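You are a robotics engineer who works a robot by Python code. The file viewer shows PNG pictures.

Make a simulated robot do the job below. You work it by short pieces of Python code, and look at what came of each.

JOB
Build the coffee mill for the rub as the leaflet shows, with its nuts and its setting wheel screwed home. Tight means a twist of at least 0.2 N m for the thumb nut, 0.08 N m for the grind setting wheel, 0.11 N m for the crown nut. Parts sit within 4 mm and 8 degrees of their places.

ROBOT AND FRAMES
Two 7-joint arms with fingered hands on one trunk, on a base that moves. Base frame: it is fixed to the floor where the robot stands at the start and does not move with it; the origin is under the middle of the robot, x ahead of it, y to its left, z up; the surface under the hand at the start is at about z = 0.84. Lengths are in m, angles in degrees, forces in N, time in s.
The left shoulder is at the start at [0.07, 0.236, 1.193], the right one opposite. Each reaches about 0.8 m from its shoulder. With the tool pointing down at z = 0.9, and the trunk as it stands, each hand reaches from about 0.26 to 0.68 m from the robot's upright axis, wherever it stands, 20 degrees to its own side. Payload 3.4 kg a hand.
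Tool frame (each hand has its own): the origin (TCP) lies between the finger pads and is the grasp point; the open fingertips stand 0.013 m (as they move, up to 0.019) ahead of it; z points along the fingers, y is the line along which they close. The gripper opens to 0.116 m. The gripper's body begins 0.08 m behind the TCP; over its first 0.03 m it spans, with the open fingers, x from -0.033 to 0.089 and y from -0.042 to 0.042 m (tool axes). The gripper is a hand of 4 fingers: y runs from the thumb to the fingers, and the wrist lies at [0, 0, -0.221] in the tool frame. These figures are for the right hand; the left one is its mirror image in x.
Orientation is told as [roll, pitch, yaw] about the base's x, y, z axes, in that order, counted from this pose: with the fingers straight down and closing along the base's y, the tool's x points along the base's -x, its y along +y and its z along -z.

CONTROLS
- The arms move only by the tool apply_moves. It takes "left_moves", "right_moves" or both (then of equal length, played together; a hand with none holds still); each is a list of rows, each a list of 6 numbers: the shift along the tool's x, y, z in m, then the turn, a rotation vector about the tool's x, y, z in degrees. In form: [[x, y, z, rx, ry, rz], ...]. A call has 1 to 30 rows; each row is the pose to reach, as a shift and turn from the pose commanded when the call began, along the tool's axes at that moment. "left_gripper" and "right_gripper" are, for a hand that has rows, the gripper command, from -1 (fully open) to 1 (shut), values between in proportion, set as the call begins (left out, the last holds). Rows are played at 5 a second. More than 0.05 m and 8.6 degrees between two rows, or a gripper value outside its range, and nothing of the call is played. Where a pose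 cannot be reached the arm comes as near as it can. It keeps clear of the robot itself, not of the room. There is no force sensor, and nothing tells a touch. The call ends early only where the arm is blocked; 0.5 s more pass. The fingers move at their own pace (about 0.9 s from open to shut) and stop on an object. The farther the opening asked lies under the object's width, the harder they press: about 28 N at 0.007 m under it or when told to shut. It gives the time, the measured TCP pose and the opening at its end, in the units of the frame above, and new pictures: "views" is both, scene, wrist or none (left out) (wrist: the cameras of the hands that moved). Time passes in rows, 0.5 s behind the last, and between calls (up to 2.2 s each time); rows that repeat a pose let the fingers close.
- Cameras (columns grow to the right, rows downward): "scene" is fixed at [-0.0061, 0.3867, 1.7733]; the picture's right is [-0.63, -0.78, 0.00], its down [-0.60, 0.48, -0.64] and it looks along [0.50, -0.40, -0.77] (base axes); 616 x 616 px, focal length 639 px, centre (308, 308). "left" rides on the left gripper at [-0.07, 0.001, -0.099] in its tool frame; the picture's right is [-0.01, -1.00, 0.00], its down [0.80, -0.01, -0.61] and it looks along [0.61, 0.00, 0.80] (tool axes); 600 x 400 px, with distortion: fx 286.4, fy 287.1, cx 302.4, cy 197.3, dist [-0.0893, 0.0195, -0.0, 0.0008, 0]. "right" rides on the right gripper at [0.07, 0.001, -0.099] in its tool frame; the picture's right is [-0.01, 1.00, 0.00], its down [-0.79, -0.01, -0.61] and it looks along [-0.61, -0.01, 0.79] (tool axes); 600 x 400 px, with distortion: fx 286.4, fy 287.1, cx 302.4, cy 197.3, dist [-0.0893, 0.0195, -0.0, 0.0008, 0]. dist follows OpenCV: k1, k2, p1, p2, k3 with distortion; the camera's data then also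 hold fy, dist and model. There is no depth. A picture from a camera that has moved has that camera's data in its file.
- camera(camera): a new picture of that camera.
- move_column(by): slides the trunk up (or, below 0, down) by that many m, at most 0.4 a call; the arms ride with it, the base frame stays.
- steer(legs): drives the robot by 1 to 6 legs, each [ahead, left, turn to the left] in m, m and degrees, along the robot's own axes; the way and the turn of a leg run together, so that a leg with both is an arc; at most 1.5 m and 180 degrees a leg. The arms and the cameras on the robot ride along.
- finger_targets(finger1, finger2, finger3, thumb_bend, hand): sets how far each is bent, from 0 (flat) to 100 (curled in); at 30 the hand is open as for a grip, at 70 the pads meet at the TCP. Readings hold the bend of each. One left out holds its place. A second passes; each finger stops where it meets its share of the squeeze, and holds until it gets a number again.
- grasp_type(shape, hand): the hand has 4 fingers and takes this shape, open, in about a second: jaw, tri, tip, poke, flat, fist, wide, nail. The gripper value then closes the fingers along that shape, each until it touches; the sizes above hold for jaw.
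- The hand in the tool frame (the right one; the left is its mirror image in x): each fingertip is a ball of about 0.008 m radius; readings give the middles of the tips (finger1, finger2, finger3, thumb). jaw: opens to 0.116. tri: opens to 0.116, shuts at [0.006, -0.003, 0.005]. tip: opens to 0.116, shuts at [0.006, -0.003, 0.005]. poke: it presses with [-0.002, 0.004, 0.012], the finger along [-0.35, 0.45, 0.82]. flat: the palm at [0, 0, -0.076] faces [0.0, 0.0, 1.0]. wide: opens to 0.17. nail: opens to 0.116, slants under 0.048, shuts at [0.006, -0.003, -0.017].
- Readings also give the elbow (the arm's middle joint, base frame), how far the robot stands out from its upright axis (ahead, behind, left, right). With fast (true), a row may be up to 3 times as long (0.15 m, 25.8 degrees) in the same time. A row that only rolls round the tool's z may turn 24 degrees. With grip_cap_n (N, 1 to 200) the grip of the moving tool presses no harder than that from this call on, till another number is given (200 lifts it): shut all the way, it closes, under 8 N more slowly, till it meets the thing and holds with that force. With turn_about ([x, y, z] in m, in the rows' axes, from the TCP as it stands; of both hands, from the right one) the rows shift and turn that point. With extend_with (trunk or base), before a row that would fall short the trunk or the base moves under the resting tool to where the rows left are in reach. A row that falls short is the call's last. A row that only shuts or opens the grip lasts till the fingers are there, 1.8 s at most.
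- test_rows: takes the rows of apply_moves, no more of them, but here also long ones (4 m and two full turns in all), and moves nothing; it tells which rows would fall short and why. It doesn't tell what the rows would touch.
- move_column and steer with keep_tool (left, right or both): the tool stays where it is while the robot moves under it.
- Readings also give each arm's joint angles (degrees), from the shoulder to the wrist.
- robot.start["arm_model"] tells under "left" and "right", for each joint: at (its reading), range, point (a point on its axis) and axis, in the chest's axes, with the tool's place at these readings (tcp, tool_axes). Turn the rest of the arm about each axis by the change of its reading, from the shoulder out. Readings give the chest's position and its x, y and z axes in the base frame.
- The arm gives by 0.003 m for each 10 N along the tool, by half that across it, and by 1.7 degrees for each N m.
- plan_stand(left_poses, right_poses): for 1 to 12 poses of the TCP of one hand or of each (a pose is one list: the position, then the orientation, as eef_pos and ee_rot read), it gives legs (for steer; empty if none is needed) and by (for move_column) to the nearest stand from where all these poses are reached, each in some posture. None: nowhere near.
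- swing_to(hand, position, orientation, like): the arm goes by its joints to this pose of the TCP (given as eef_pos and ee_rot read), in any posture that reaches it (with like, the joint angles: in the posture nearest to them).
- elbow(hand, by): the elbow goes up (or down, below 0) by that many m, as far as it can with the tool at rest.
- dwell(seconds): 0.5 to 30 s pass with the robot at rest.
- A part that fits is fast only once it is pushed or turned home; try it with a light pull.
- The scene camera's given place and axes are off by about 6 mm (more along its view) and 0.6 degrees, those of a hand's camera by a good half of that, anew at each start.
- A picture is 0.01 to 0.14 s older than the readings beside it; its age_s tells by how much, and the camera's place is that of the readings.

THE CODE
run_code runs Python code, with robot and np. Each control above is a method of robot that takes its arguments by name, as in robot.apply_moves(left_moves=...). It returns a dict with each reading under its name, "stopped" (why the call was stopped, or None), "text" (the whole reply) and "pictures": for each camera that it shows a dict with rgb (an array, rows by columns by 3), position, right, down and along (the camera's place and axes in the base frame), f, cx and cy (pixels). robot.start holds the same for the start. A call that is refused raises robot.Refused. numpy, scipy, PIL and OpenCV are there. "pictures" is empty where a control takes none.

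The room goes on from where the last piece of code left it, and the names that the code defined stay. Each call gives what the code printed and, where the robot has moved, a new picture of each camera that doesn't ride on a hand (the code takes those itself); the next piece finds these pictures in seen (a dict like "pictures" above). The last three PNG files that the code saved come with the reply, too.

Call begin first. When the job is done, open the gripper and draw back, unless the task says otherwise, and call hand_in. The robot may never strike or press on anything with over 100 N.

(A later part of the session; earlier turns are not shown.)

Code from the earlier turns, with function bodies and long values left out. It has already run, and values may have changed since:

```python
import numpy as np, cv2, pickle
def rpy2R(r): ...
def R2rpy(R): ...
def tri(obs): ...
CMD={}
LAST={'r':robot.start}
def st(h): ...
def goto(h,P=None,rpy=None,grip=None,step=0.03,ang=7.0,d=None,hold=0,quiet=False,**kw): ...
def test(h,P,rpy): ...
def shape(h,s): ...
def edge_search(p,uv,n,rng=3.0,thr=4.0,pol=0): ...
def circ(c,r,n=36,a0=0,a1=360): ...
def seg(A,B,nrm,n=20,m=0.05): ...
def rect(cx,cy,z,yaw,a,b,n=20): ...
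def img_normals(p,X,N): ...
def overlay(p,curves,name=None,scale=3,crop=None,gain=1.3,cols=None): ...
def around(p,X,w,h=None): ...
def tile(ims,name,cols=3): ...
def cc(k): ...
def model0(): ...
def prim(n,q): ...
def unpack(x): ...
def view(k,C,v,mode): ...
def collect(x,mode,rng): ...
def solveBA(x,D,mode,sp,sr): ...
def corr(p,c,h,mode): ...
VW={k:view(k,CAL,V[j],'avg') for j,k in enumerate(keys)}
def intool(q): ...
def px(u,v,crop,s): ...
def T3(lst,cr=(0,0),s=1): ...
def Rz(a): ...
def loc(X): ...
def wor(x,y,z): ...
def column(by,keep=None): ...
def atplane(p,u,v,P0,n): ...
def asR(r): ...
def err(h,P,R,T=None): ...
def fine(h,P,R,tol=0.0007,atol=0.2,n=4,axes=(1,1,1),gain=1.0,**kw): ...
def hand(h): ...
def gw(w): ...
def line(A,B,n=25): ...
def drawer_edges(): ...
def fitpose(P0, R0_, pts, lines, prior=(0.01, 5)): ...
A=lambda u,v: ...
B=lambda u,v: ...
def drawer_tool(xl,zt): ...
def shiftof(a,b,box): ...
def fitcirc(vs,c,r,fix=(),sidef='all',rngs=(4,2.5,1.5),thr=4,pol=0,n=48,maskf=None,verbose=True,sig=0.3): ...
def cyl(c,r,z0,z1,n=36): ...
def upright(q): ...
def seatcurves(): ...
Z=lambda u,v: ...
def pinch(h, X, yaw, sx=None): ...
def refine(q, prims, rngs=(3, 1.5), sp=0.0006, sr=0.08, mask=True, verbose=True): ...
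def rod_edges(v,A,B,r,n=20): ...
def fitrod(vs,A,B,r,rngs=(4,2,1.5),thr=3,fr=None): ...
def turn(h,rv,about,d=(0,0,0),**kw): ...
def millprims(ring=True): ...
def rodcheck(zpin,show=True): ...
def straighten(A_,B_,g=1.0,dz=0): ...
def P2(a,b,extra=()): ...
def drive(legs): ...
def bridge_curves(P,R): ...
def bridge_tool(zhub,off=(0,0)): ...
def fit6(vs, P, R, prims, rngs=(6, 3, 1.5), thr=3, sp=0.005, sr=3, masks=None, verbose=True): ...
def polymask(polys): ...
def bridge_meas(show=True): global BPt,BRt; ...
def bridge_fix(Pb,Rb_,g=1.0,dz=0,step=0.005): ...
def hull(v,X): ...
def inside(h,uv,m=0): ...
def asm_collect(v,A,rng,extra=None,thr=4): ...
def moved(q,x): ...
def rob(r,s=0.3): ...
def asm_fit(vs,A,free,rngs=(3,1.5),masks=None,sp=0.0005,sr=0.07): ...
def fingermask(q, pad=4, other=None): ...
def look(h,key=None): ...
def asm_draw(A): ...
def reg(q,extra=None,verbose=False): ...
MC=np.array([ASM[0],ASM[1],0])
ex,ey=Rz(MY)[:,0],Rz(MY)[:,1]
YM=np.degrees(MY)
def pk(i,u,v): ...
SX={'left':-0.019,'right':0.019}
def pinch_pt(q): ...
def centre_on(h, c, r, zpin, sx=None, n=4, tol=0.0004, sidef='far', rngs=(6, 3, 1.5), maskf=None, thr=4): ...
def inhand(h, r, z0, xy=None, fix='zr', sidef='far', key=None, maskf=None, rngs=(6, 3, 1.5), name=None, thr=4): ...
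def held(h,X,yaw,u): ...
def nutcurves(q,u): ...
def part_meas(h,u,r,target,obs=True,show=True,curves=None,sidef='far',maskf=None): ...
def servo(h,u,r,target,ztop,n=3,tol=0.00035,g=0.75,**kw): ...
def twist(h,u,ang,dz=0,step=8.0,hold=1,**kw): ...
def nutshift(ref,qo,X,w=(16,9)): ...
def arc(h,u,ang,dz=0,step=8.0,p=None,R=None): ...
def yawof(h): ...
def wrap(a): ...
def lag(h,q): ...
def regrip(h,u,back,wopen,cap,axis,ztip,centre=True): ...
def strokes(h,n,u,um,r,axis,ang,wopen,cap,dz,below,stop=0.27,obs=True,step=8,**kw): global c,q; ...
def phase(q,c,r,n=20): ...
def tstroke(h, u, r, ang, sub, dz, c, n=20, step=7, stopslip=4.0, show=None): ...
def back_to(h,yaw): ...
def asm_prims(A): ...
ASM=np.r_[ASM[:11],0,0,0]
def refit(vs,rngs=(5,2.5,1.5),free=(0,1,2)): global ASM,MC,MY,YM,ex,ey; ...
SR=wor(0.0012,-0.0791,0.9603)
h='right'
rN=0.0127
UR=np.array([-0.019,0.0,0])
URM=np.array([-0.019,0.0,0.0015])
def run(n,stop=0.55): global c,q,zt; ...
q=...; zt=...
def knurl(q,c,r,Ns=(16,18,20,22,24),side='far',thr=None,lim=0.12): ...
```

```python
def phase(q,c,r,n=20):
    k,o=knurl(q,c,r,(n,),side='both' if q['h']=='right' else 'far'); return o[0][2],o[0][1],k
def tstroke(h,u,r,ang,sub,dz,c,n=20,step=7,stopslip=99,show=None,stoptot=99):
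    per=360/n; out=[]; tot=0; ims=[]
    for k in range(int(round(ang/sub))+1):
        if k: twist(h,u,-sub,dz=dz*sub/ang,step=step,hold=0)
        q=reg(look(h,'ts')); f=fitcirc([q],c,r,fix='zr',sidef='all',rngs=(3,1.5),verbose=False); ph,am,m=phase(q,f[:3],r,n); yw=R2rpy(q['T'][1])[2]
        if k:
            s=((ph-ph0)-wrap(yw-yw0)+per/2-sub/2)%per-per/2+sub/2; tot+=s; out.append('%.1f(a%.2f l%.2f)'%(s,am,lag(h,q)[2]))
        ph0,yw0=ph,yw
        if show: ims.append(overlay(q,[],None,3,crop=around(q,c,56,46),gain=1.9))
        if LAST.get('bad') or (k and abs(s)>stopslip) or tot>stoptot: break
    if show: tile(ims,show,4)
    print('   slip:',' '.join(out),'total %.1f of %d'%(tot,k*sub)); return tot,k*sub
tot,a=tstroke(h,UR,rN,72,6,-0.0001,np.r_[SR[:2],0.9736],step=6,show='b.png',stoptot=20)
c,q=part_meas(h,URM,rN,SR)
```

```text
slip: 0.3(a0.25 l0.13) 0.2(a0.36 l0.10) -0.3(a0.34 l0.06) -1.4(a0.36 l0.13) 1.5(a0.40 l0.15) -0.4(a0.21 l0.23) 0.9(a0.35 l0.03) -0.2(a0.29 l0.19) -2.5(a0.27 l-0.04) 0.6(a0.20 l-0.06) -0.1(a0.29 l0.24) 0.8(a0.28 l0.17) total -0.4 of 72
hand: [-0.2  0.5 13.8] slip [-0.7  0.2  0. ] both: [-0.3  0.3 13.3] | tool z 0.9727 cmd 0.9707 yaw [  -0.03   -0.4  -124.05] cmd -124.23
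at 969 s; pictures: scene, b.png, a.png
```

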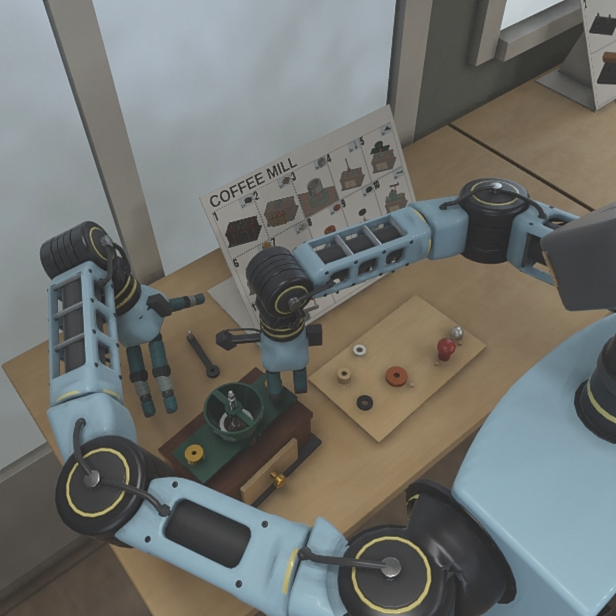

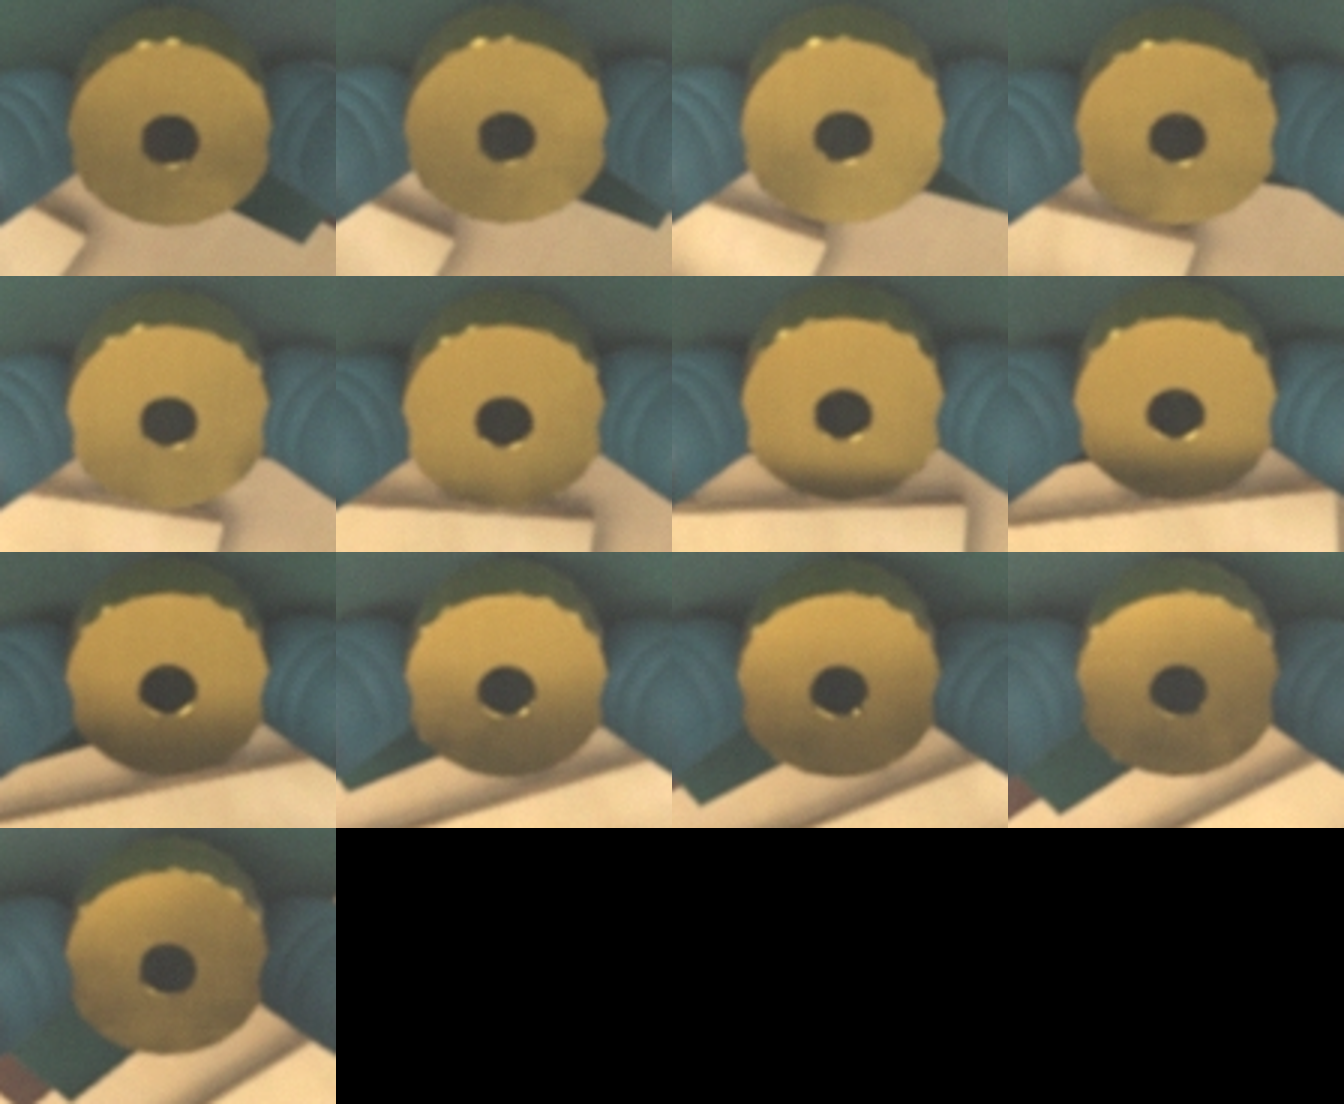

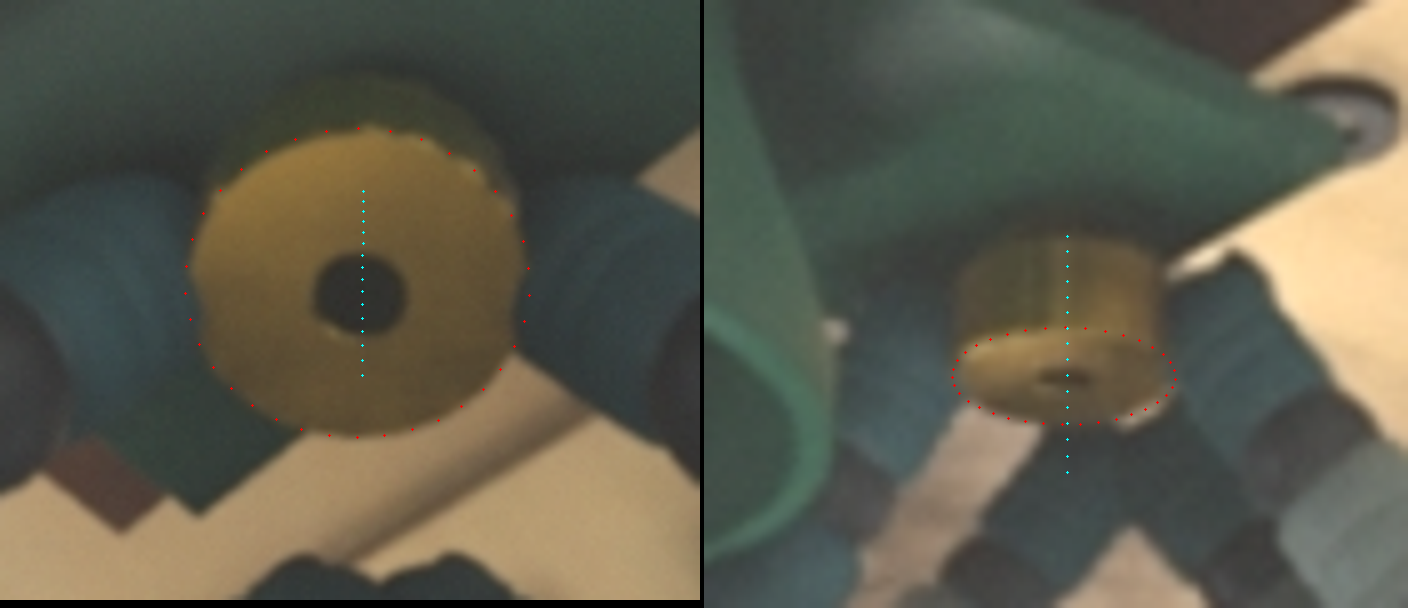

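```python
for k in range(4):
    regrip(h,UR,back_to(h,YM+270+42),0.036,16,SR,0.9673)
    tot,a=tstroke(h,UR,rN,84,7,-0.0001,np.r_[SR[:2],0.9734],step=7,stoptot=20)
    c,q=part_meas(h,URM,rN,SR)
    if tot>12 or LAST.get('bad'): break
```

```text
regrip err [ 0.5  0.1 -0.3]
   slip: 0.1(a0.13 l0.10) -0.0(a0.23 l-0.06) 0.4(a0.23 l0.28) -0.3(a0.26 l0.19) -0.1(a0.26 l0.14) -0.3(a0.39 l0.19) 0.6(a0.27 l0.08) -0.7(a0.33 l0.10) 0.5(a0.23 l-0.05) -0.2(a0.27 l0.25) 0.2(a0.26 l0.08) -0.9(a0.25 l0.06) total -0.8 of 84
hand: [-0.4  0.4 13.2] slip [-0.   0.2 -0. ] both: [-0.3  0.4 13.2] | tool z 0.9721 cmd 0.9706 yaw [   0.24   -0.45 -124.17] cmd -124.23
   regrip err [-0. -0. -0.]
   slip: 0.4(a0.20 l0.02) -0.4(a0.22 l0.20) -0.4(a0.24 l0.09) -0.0(a0.24 l0.14) 0.3(a0.27 l0.11) -1.0(a0.25 l0.27) 1.3(a0.26 l0.34) -1.1(a0.25 l0.23) 0.0(a0.31 l0.21) -0.5(a0.25 l0.12) 0.7(a0.31 l0.12) 0.1(a0.25 l0.18) total -0.5 of 84
hand: [-0.7  0.3 12.8] slip [-0.  -0.1 -0. ] both: [-0.5  0.3 13.1] | tool z 0.9717 cmd 0.9702 yaw [  -0.04   -0.32 -124.08] cmd -124.23
   regrip err [-0.1  0.2  0.1]
   slip: 1.3(a0.19 l0.12) 1.4(a0.25 l0.11) 0.4(a0.15 l0.27) -0.5(a0.24 l0.37) 1.3(a0.25 l0.47) 0.4(a0.38 l0.36) 1.2(a0.33 l0.51) 4.6(a0.23 l0.70) 5.7(a0.19 l0.34) 2.7(a0.18 l0.58) -0.5(a0.22 l0.42) 1.4(a0.32 l0.59) total 19.3 of 84
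hand: [-0.4  0.3 12.9] slip [-0.2  0.   0. ] both: [-0.2  0.4 13.2] | tool z 0.9718 cmd 0.9698 yaw [  -0.04   -0.24 -123.63] cmd -124.23
at 1019 s; pictures: scene, a.png
```

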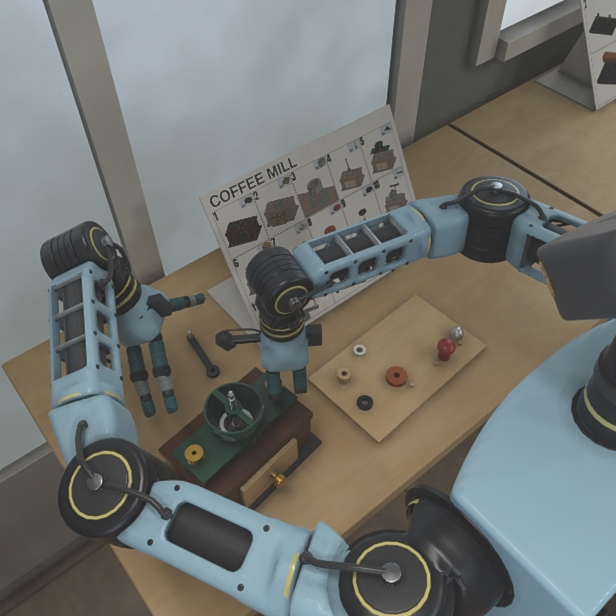

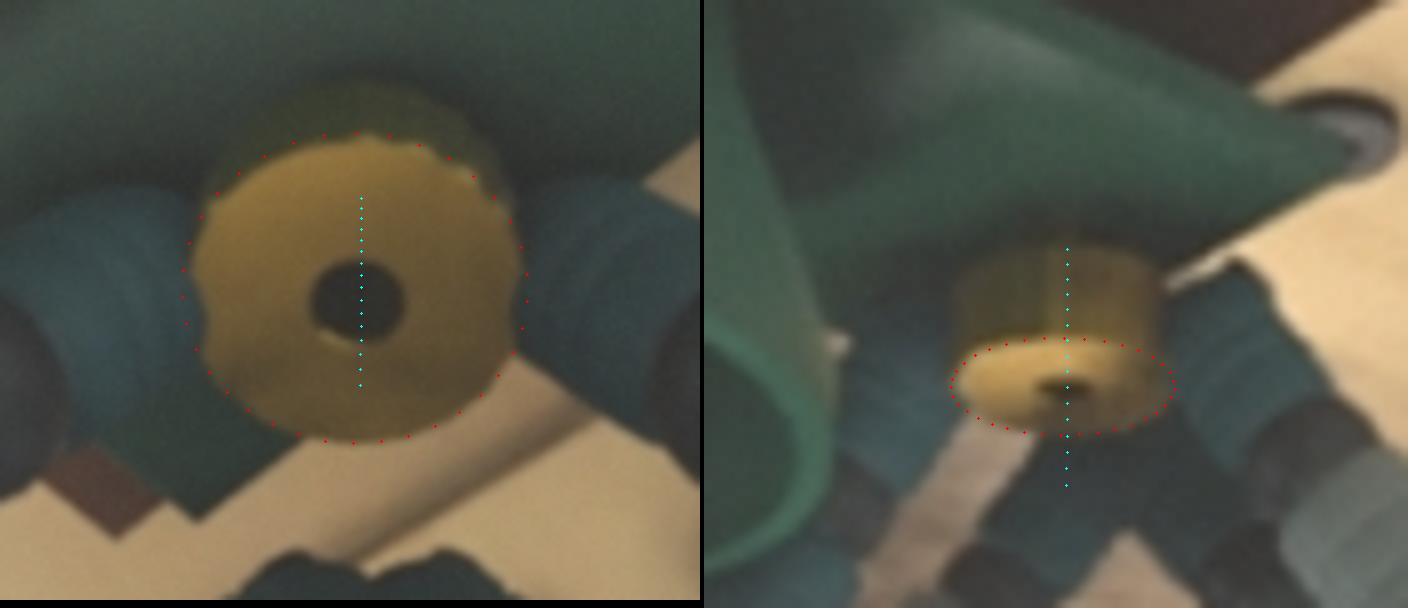

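```python
regrip(h,UR,back_to(h,YM+270+42),0.036,200,SR,0.9673)
hand(h)
tot,a=tstroke(h,UR,rN,84,6,0,np.r_[SR[:2],0.9734],step=6,stoptot=30)
c,q=part_meas(h,URM,rN,SR); hand(h)
```

```text
regrip err [-0.2  0.2  0.3]
  right w 0.0138 bend [64.0, 72.0, 71.0, 62.0] tips mm [[19.3, 17.4, 3.7], [-19.1, 3.9, 3.8], [-19.7, -4.9, 3.7], [17.9, -17.2, 2.5]]
Traceback (most recent call last):
  File "code114", line 3, in <module>
    tot,a=tstroke(h,UR,rN,84,6,0,np.r_[SR[:2],0.9734],step=6,stoptot=30)
          ~~~~~~~^^^^^^^^^^^^^^^^^^^^^^^^^^^^^^^^^^^^^^^^^^^^^^^^^^^^^^^
  File "code112", line 7, in tstroke
    q=reg(look(h,'ts')); f=fitcirc([q],c,r,fix='zr',sidef='all',rngs=(3,1.5),verbose=False); ph,am,m=phase(q,f[:3],r,n); yw=R2rpy(q['T'][1])[2]
ValueError: need at least one array to concatenate
at 1032 s; pictures: scene
```

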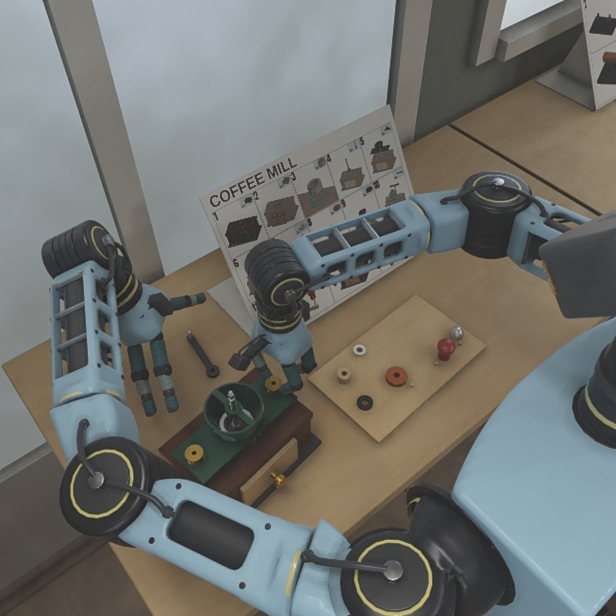

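```python
st(h); hand(h)
q=look(h,'dbg')
tile([overlay(VW['ts'],[asm_draw(ASM),circ(np.r_[SR[:2],0.9734],rN)[0]],None,1.3,gain=1.7),overlay(q,[asm_draw(ASM),circ(np.r_[SR[:2],0.9734],rN)[0]],None,1.3,gain=1.7)],'a.png',2)
print(lag(h,q),lag(h,VW['ts']))
```

```text
right t 1032.4 pos [0.4473 0.0695 0.971 ] rot [-0.1, -0.1, -81.5] dp_mm [-2.6 -6.6  1.8] drot [-0.1  0.1  0.7] w 0.0143 q [85.5, 1.9, -89.0, 77.7, -94.7, 90.0, -112.5]
  right w 0.0143 bend [65.0, 72.0, 71.0, 62.0] tips mm [[18.5, 16.1, 4.0], [-19.1, 3.9, 3.8], [-19.7, -4.9, 3.7], [18.0, -17.3, 2.4]]
[-0.0941  0.0883  0.6282] [-0.0941  0.0883  0.6282]
at 1032 s; pictures: a.png
```

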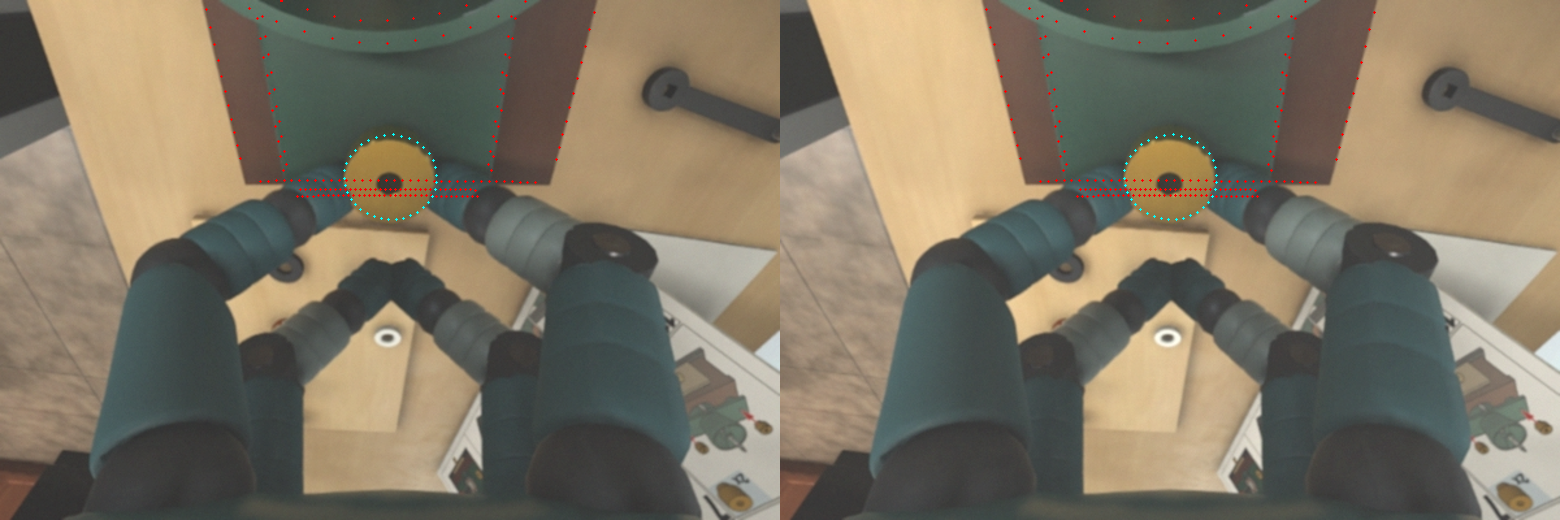

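```python
goto(h,grip=gw(0.036),hold=6); 
q=look(h,'rn1'); qo=look('left','rn1l')
locSR=loc(SR)
v2=refit([q,qo],rngs=(8,4,2,1.5))
SR=wor(*locSR)
f=fitcirc(v2,np.r_[SR[:2],0.9734],rN,fix='r',sidef='far',rngs=(3,1.5)); print(loc(f[:3])-locSR)
tile([overlay(v,[asm_draw(ASM),circ(f[:3],rN)[0]],None,1.3,gain=1.7) for v in v2],'a.png',2)
```

```text
right t 1034.7 pos [0.4472 0.0733 0.971 ] rot [0.0, -0.1, -82.1] dp_mm [-2.7 -2.8  1.8] drot [-0.1 -0.   0.1] w 0.036 q [85.6, 1.6, -88.9, 77.6, -94.6, 90.0, -112.0]
mill [0.4333 0.1707] 7.5873029329548745 moved mm [ 0.8 -0.2] deg -0.19 body [ 1.48 -1.27] -0.17 (171, np.float64(0.18))
[[ 0.17  0.11 -0.52 -0.01  0.02 -0.02]
 [-0.17 -0.11  0.44 -0.01  0.04  0.02]]
  circ [0.445  0.0913 0.973  0.0127] n 33 med 0.48
[-0.0001 -0.0011  0.0127]
at 1035 s; pictures: scene, a.png
```

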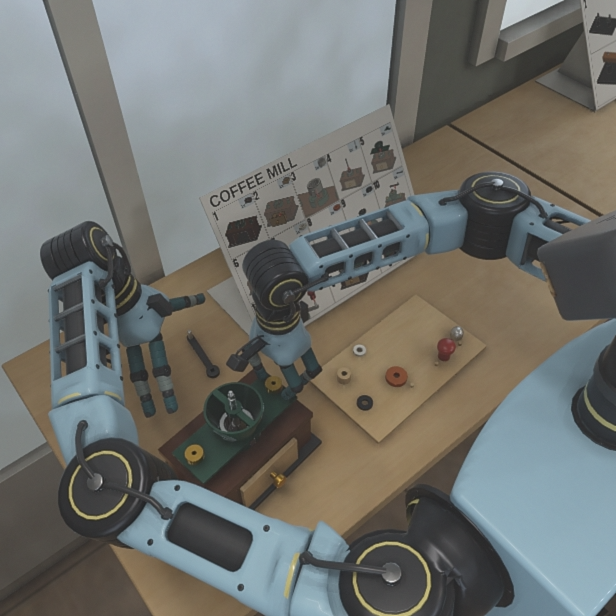

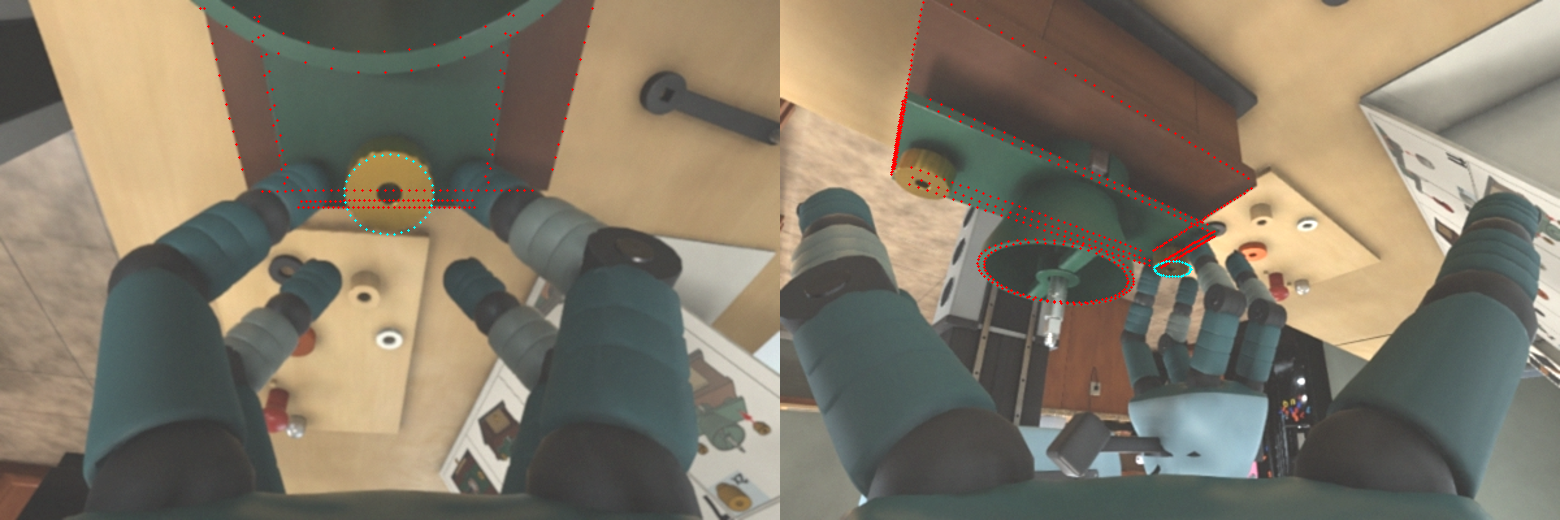

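```python
_reg=reg
def reg(q,extra=None,verbose=False):
    m=fingermask(q)
    if extra is not None: m=m|extra
    try: B,vs,V,info=asm_fit([q],ASM,[],masks=[m],rngs=(5,2.5,1.5))
    except ValueError: print('   (no reg)'); return q
    if verbose: print('  reg',q['h'],np.round(V[0,:3]*1000,2),np.round(np.degrees(V[0,3:]),2),info)
    return vs[0]
SRc=SR+0.0003*ey
regrip(h,UR,back_to(h,YM+270+24),0.036,200,SRc,0.9673)
hand(h); st(h)
tot,a=tstroke(h,UR,rN,30,6,0,np.r_[SR[:2],0.9734],step=6,stoptot=30,show='b.png')
st(h); hand(h)
```

```text
regrip err [-0.5  0.4  0.1]
  right w 0.0136 bend [64.0, 71.0, 72.0, 62.0] tips mm [[19.2, 16.2, 5.4], [-19.4, 5.4, 3.8], [-18.6, -4.5, 4.3], [18.5, -17.3, 3.0]]
right t 1040.5 pos [0.4561 0.0756 0.9715] rot [0.0, 0.0, -58.5] dp_mm [-1.4 -3.7  2. ] drot [ 0.   0.  -0.1] w 0.0136 q [86.1, 0.5, -89.4, 75.0, -94.2, 89.4, -137.2]
   (no reg)
   slip: 4.5(a0.33 l0.22) 2.5(a0.27 l0.56) 0.4(a0.26 l0.46) 7.6(a0.38 l0.37) 6.0(a0.39 l0.43) total 21.0 of 30
right t 1044.0 pos [0.4463 0.0698 0.9713] rot [0.0, -0.5, -88.0] dp_mm [-1.8 -6.7  1.8] drot [-0.5 -0.   0.4] w 0.0136 q [84.0, 1.8, -87.7, 78.1, -96.6, 91.1, -106.0]
  right w 0.0136 bend [65.0, 71.0, 72.0, 62.0] tips mm [[19.1, 15.3, 3.6], [-19.4, 5.4, 3.8], [-18.6, -4.5, 4.3], [18.1, -17.3, 2.7]]
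at 1044 s; pictures: scene, b.png
```

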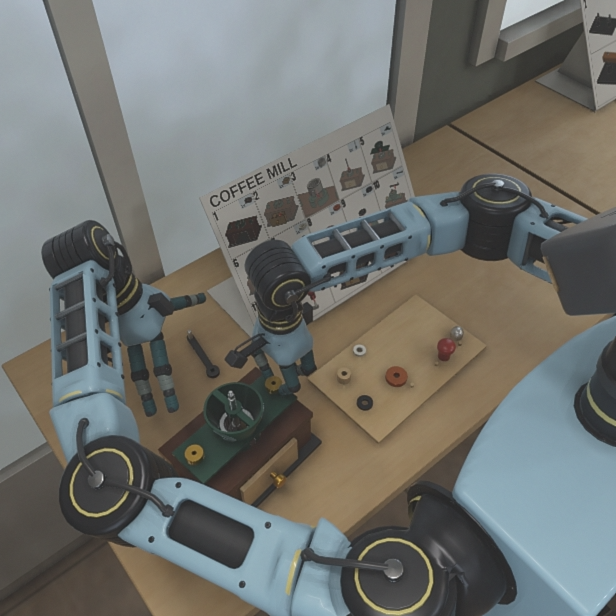

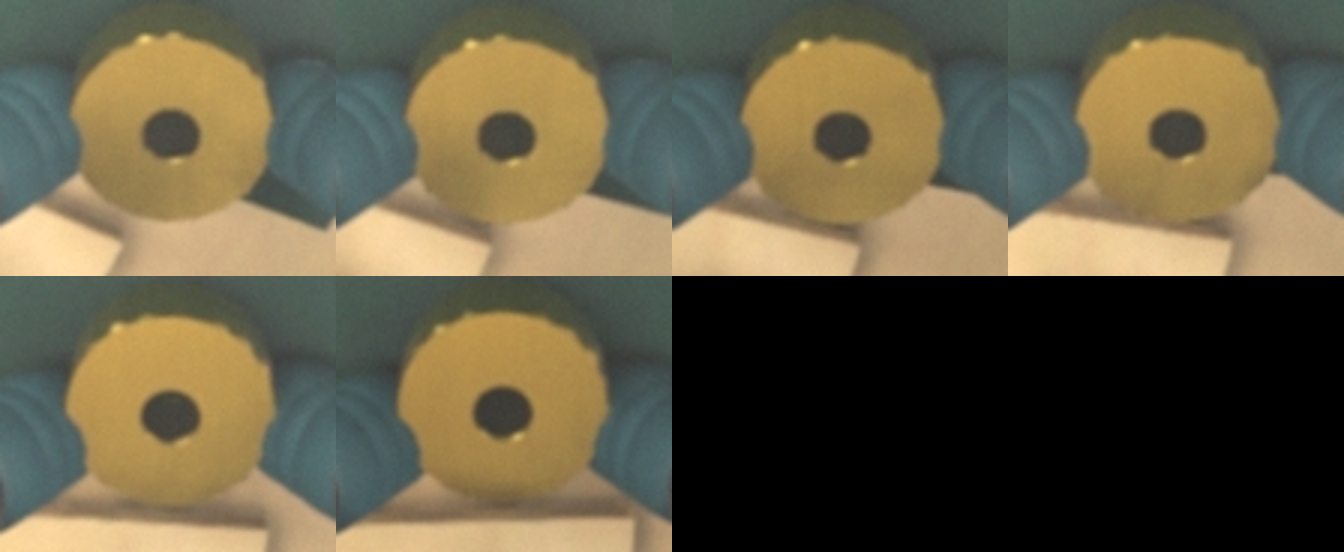

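```python
q0=look(h,'sb0'); goto(h,grip=gw(0.04),hold=6); q1=look(h,'sb1')
a,b=reg(q0,verbose=True),reg(q1,verbose=True)
print('yaw before/after',R2rpy(q0['T'][1]),R2rpy(q1['T'][1]),R2rpy(a['T'][1]),R2rpy(b['T'][1]), (a['T'][0]-b['T'][0])*1000)
goto(h,d=[0,0,0.02],step=0.01,quiet=True)
goto(h,d=[0,-0.02,0.03],quiet=True,hold=1)
q=look(h,'rn2'); qo=look('left','rn2l')
locSR=loc(SR)
v2=refit([q,qo],rngs=(6,3,1.5),free=(0,1,2,11,12,13))
SR=wor(*locSR)
f=fitcirc(v2,np.r_[SR[:2],0.9734],rN,fix='r',sidef='far',rngs=(3,1.5)); print(loc(f[:3]))
tile([overlay(v,[asm_draw(ASM),circ(f[:3],rN)[0]],None,1.3,gain=1.7) for v in v2],'a.png',2)
```

```text
right t 1046.3 pos [0.4447 0.073  0.9701] rot [-0.2, -0.2, -88.1] dp_mm [-3.4 -3.5  0.6] drot [-0.2  0.2  0.3] w 0.0397 q [84.0, 1.5, -87.6, 77.9, -96.5, 91.0, -105.7]
  reg right [ 0.31  0.09 -0.07] [-0.02 -0.02 -0.02] (19, np.float64(0.3))
  reg right [0.92 0.54 0.65] [-0.05 -0.01 -0.02] (19, np.float64(0.29))
yaw before/after [  0.0017  -0.4498 -87.9646] [ -0.1096  -0.2253 -88.0817] [  0.016   -0.4751 -87.9893] [ -0.1003  -0.2777 -88.1013] [ 0.6994 -3.7752 -0.2839]
mill [0.4336 0.1705] 7.677321741740942 moved mm [ 0.3 -0.2] deg 0.09 body [ 1.17 -1.3 ] -0.13 (224, np.float64(0.16))
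[[ 0.11  0.22 -0.18 -0.02 -0.01 -0.04]
 [-0.11 -0.22  0.1   0.02  0.04  0.04]]
  circ [0.4451 0.0923 0.9731 0.0127] n 60 med 0.2
[ 0.001  -0.079   0.9731]
at 1048 s; pictures: scene, a.png
```

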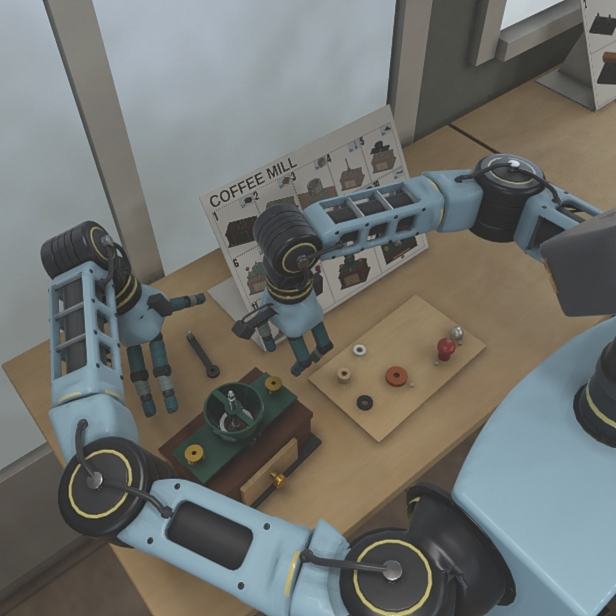

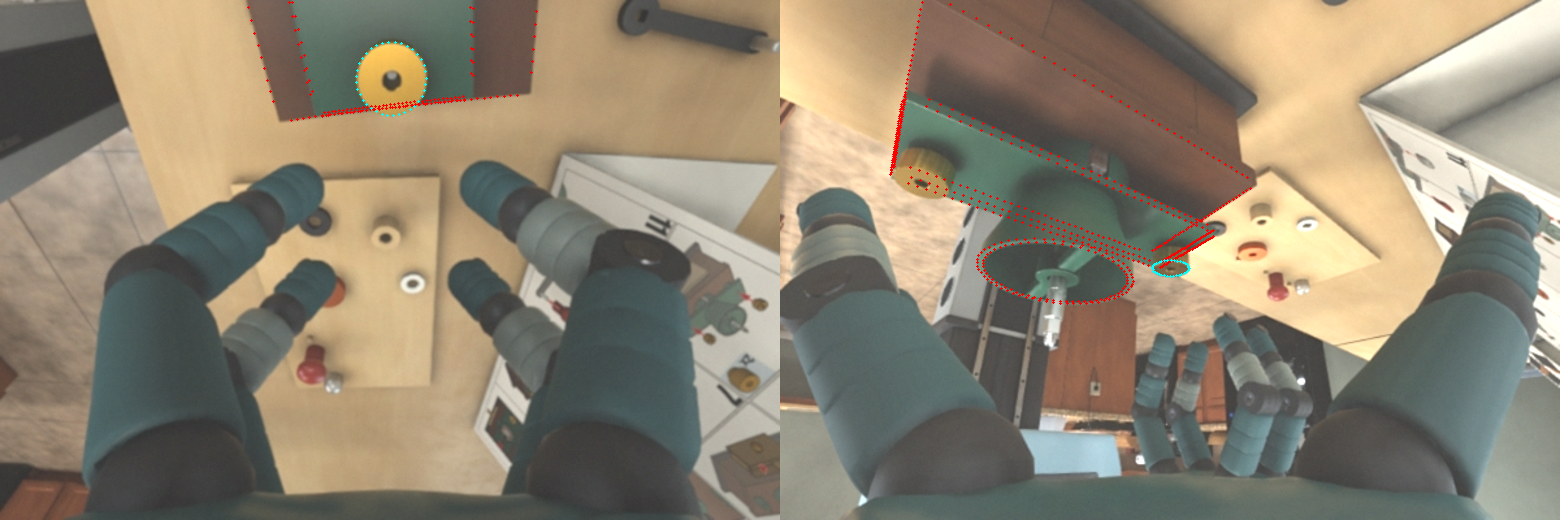

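```python
d45=(ex+ey)/np.sqrt(2)
OBS_S=(MC+0.10*d45+[0,0,1.035],[0,35,YM+45])
test('left',*OBS_S)
goto('left',d=0.03*d45+[0,0,0.02],quiet=True)
goto('left',*OBS_S,hold=1)
goto(h,d=[0,0,0.05],quiet=True)
vs=[look('left','sf_l')]
for i,yw in enumerate([YM+225,YM+180,YM+135]):
    P,R=pinch(h,np.r_[MC[:2],1.062],yw)
    goto(h,P,R,hold=1,ang=8,grip=gw(0.06))
    vs.append(look(h,'sf_r%d'%i))
locSR=loc(SR)
v2=refit(vs,free=(0,1,2,11,12,13)); SR=wor(*locSR)
cv=[cyl(MC,0.0049,1.003,1.0255,16),cyl(MC,0.003,1.0335,1.039,12),circ(np.r_[MC[:2],1.003],0.0115)[0]]
tile([overlay(v,cv,None,7,crop=around(v,np.r_[MC[:2],1.02],50,50),gain=1.7) for v in v2],'a.png',2)
```

```text
every row is in reach
left fingertips at the last pose, as now bent (base frame): [[0.433, 0.322, 1.037], [0.413, 0.297, 1.059], [0.564, 0.183, 1.059], [0.582, 0.209, 1.038]]
left t 1050.7 pos [0.4928 0.2475 1.0375] rot [0.2, 34.7, 53.1] dp_mm [-1.4 -2.5  2.5] drot [ 0.3 -0.1  0.3] w 0.1697 q [79.7, 47.7, -71.4, 68.9, -66.2, 106.3, -10.3]
right t 1053.1 pos [0.42   0.1513 1.0686] rot [-0.1, 0.2, -127.4] dp_mm [-2.1 -4.1  2.1] drot [ 0.2 -0.  -0.1] w 0.0592 q [96.0, -14.9, -81.8, 62.5, -88.1, 98.2, -64.8]
right t 1055.0 pos [0.4109 0.1653 1.0681] rot [-0.3, 0.1, -172.3] dp_mm [-3.9 -2.6  1.6] drot [ 0.3 -0.1  0. ] w 0.0592 q [96.8, -17.8, -82.4, 59.7, -87.2, 97.6, -19.7]
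right t 1056.6 pos [0.4148 0.1796 1.0685] rot [0.0, 0.1, 142.9] dp_mm [-3.7 -2.4  2. ] drot [-0.1 -0.1  0.2] w 0.0592 q [97.9, -22.0, -83.3, 53.0, -86.5, 97.1, 22.6]
mill [0.4327 0.1707] 7.749542136204947 moved mm [-0.9  0.2] deg 0.07 body [ 1.04 -1.2 ] -0.01 (449, np.float64(0.13))
[[-0.78 -0.8  -0.2   0.04  0.06  0.04]
 [-0.21 -0.02 -0.35 -0.04  0.    0.  ]
 [ 0.13  0.32  0.32 -0.02  0.   -0.04]
 [ 0.86  0.5   0.56  0.04  0.01  0.01]]
at 1057 s; pictures: scene, a.png
```

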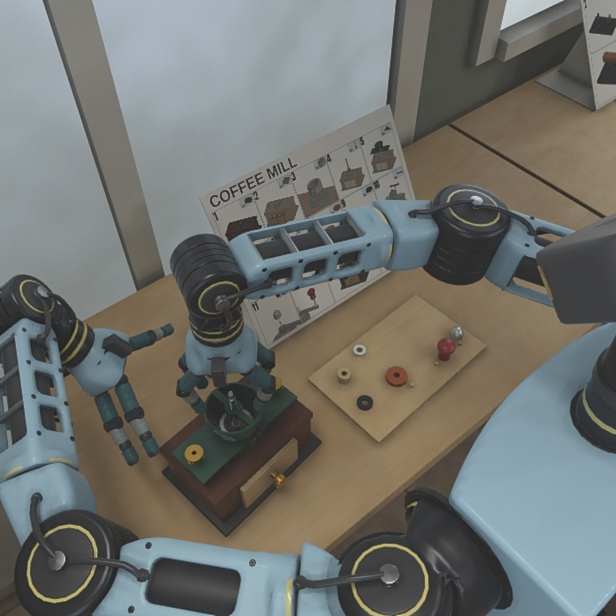

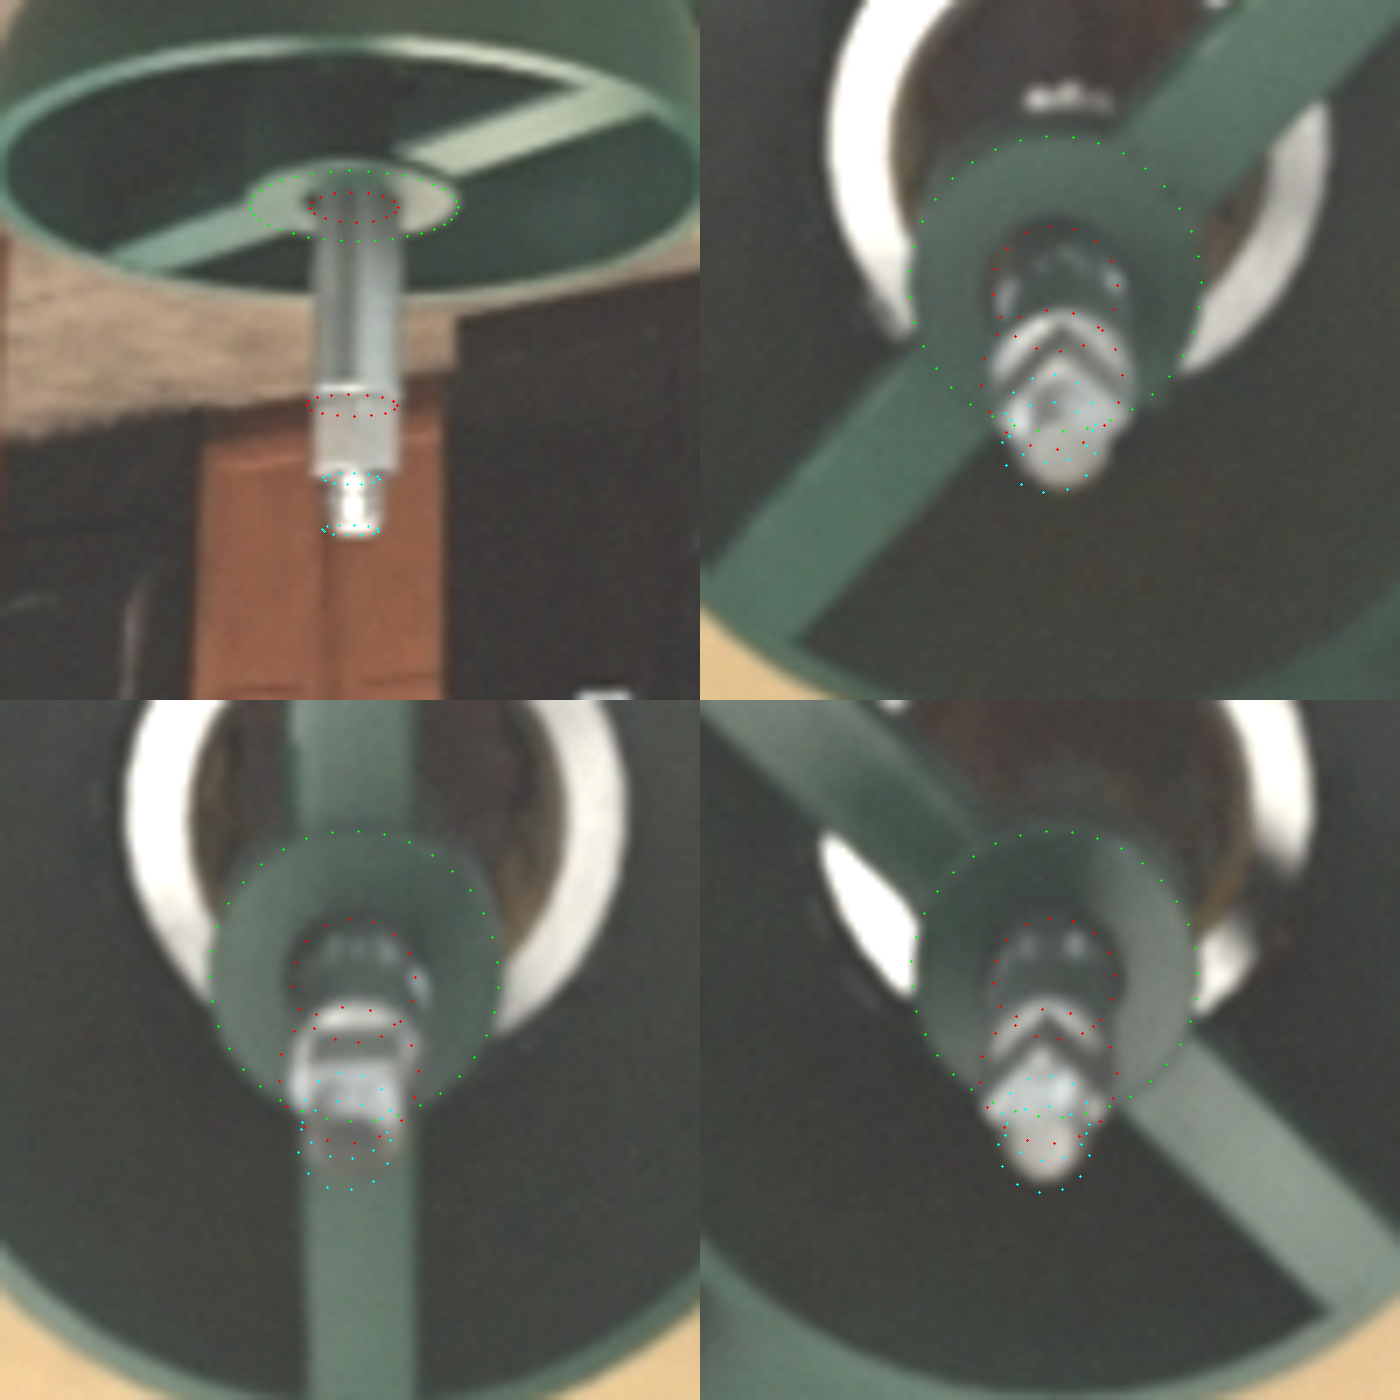

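```python
C0=np.r_[MC[:2],1.02]
obs=[(v,*px(a,b,around(v,C0,50,50),7)) for v,(a,b) in zip(v2,[(355,532),(362,452),(355,445),(343,450)])]
X,r_=tri(obs); print('tip',loc(X),r_)
fh=fitcirc(v2,np.r_[MC[:2],1.003],0.0115,sidef='far',rngs=(2.5,1.5)); print('hub',loc(fh[:3]),fh[3])
A_,B_=fitrod(v2[:1],np.r_[MC[:2],1.008],np.r_[MC[:2],1.023],0.0049); print(loc(A_),loc(B_))
TIP=loc(X)
# to the tray
goto(h,[0.45,0.0,1.07],[0,0,180],quiet=True)
goto(h,[0.45,-0.1115,0.96],[0,0,180],quiet=True)
shape(h,'nail'); hand(h)
ims=[]
for w in(0.048,0.034,0.022):
    goto(h,grip=gw(w),hold=5,quiet=True); hand(h); q=look(h,'nail%d'%(w*1000)); ims.append(overlay(q,[],None,1.15,gain=1.7))
qo=look('left'); ims.append(overlay(qo,[],None,5,crop=around(qo,CMD[h][0],69,46),gain=1.4))
tile(ims,'a.png',2)
```

```text
tip [ 0.0003 -0.0005  1.0393] [[0.1, 0.2], [-0.6, -0.0], [-0.5, -0.2], [0.4, -0.8]]
  circ [0.4327 0.1706 1.0022 0.0118] n 78 med 0.22
hub [-0.0001 -0.      1.0022] 0.011752474101824308
  rod r 3.0664 n 17 med 0.02
[-4.0188 -7.1516  1.008 ] [-4.2222 -7.4989  1.023 ]
  right w 0.1141 bend [31.0, 31.0, 31.0, 31.0] tips mm [[19.1, 64.5, 5.3], [-19.0, 64.7, 5.2], [-18.4, -65.3, 5.5], [17.8, -65.0, 4.9]]
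  right w 0.0475 bend [58.0, 58.0, 58.0, 48.0] tips mm [[19.5, 28.8, -12.5], [-19.2, 27.0, -13.8], [-18.6, -27.8, -14.0], [18.1, -27.6, -13.9]]
  right w 0.0334 bend [62.0, 62.0, 62.0, 48.0] tips mm [[19.5, 24.7, -16.6], [-18.3, 24.4, -16.7], [-18.8, -24.1, -16.9], [17.8, -25.2, -17.1]]
  right w 0.0222 bend [67.0, 68.0, 67.0, 48.0] tips mm [[19.0, 18.9, -17.3], [-19.0, 19.0, -18.1], [-18.4, -18.1, -16.9], [17.8, -18.7, -16.6]]
at 1068 s; pictures: scene, a.png
```

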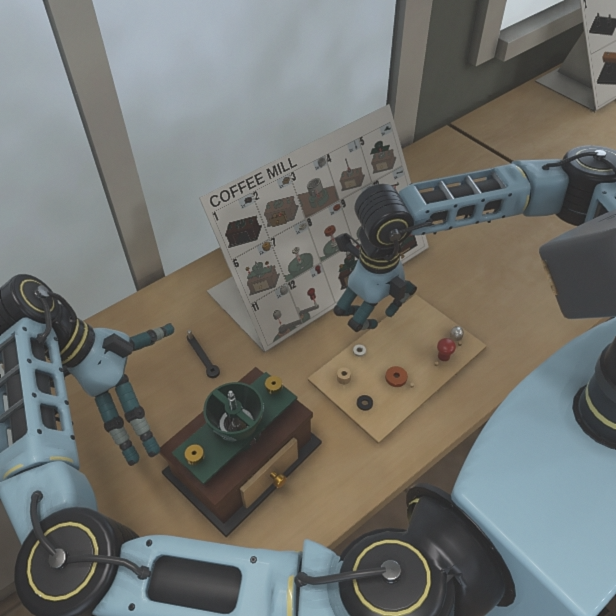

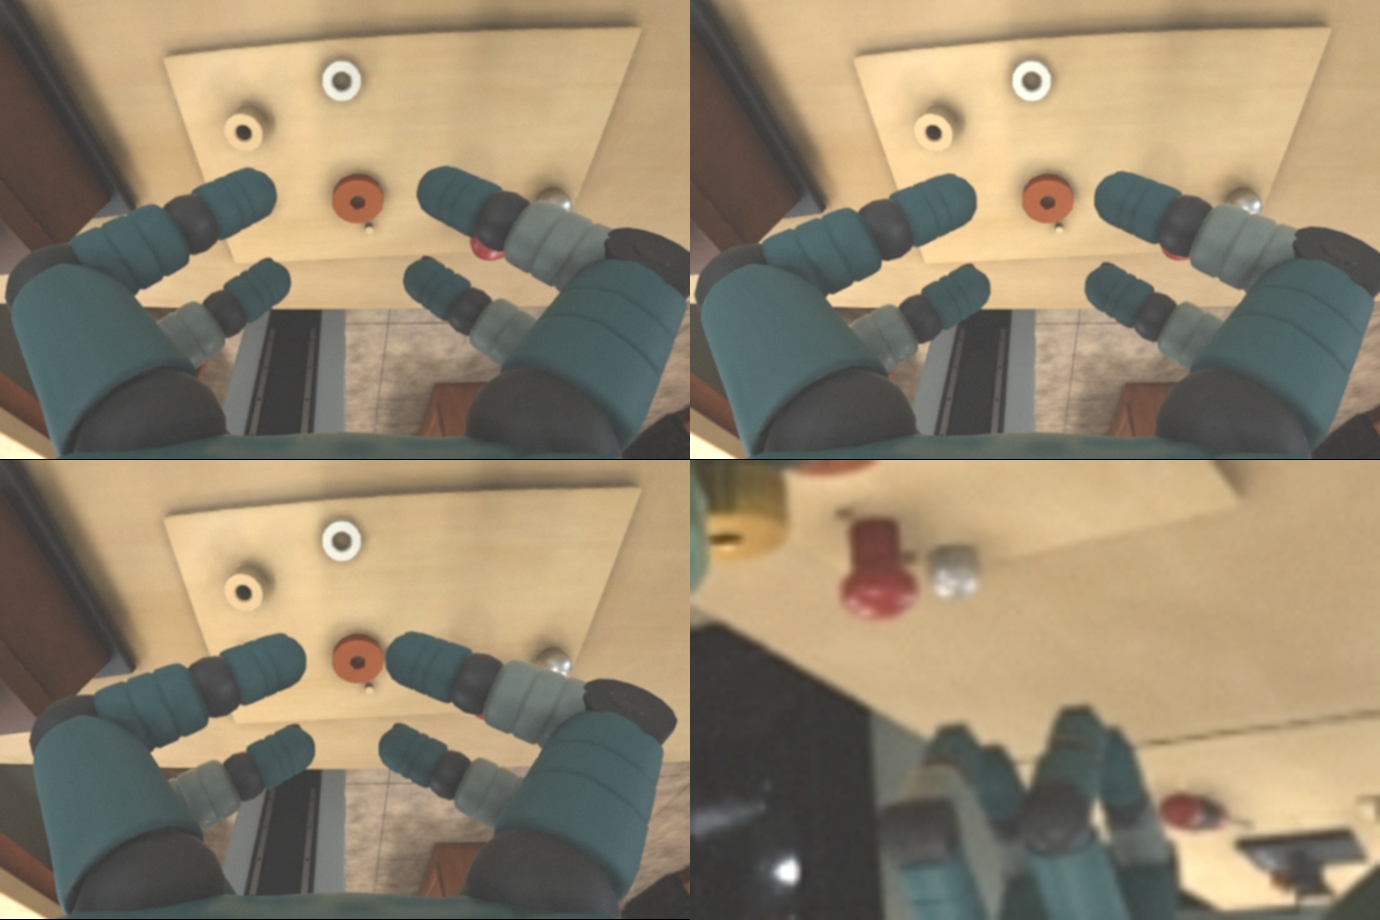

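```python
def centre2(h,c,r,zpin,zoff=0.0045,sx=None,n=4,tol=0.0004,sidef='far',rngs=(6,3,1.5),maskf=None,thr=4,sy=0,lim=0.012):
    c=np.array(c,float)
    for i in range(n+1):
        q=look(h,'pk'); f=fitcirc([q],c,r,fix='zr',sidef=sidef,rngs=rngs,verbose=False,maskf=maskf,thr=thr); tp,tR=q['T']
        pp=tp+tR@np.array([SX[h] if sx is None else sx,sy,zoff]); e=np.r_[f[:2],zpin]-pp
        print('  centre err mm',np.round(e*1000,1),'circle off',np.round((f[:2]-c[:2])*1000,1))
        if (np.abs(e[:2]).max()<tol and abs(e[2])<0.0008) or i==n: break
        if np.linalg.norm(e)>lim: print('too far'); break
        goto(h,d=e*np.array([0.75,0.75,0.6]),quiet=True,hold=1)
    overlay(q,[circ(f[:3],r)[0],pp],'a.png',5,crop=around(q,c,120,80),gain=1.4)
    return q,f
def pinch2(h,X,yaw,zoff,sx=None):
    R=rpy2R([0,0,yaw]); return np.array(X)-R@np.array([SX[h] if sx is None else sx,0,zoff]),R
WW=np.array([0.4686,-0.1115,0.8537])
goto(h,*pinch2(h,[0.470,-0.110,0.94],260,-0.017),grip=gw(0.034),ang=8,quiet=True)
goto(h,*pinch2(h,[0.471,-0.110,0.885],260,-0.017),hold=1)
q,f=centre2(h,WW,0.0113,0.872,zoff=-0.017,n=3,lim=0.02)
fo=fitcirc([q],f[:3],0.0113,fix='z',sidef='all',rngs=(2,1.5)); fi=fitcirc([q],f[:3],0.0055,fix='z',sidef='all',rngs=(3,1.5)); hand(h)
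```

```text
right t 1071.2 pos [ 0.4647 -0.1301  0.8706] rot [-0.2, -0.2, -99.9] dp_mm [-3.  -1.4  2.6] drot [-0.2  0.2  0.1] w 0.0333 q [74.9, 37.0, -93.2, 96.8, -103.7, 79.5, -108.7]
  centre err mm [  0.9  -0.7 -15. ] circle off [ 0.1 -0.5]
  centre err mm [-1.1  0.3 -7.5] circle off [ 0.5 -2. ]
  centre err mm [ 0.1  0.8 -2.6] circle off [-0.  -1.5]
  centre err mm [ 0.5  0.3 -1.4] circle off [ 0.7 -0.8]
  circ [ 0.4694 -0.1122  0.8537  0.0115] n 48 med 0.1
  circ [ 0.4695 -0.1119  0.8537  0.0055] n 48 med 0.06
  right w 0.0333 bend [62.0, 62.0, 62.0, 48.0] tips mm [[18.8, 25.3, -16.6], [-19.6, 25.9, -17.2], [-19.5, -25.4, -16.6], [18.3, -25.4, -17.0]]
at 1073 s; pictures: scene, a.png
```

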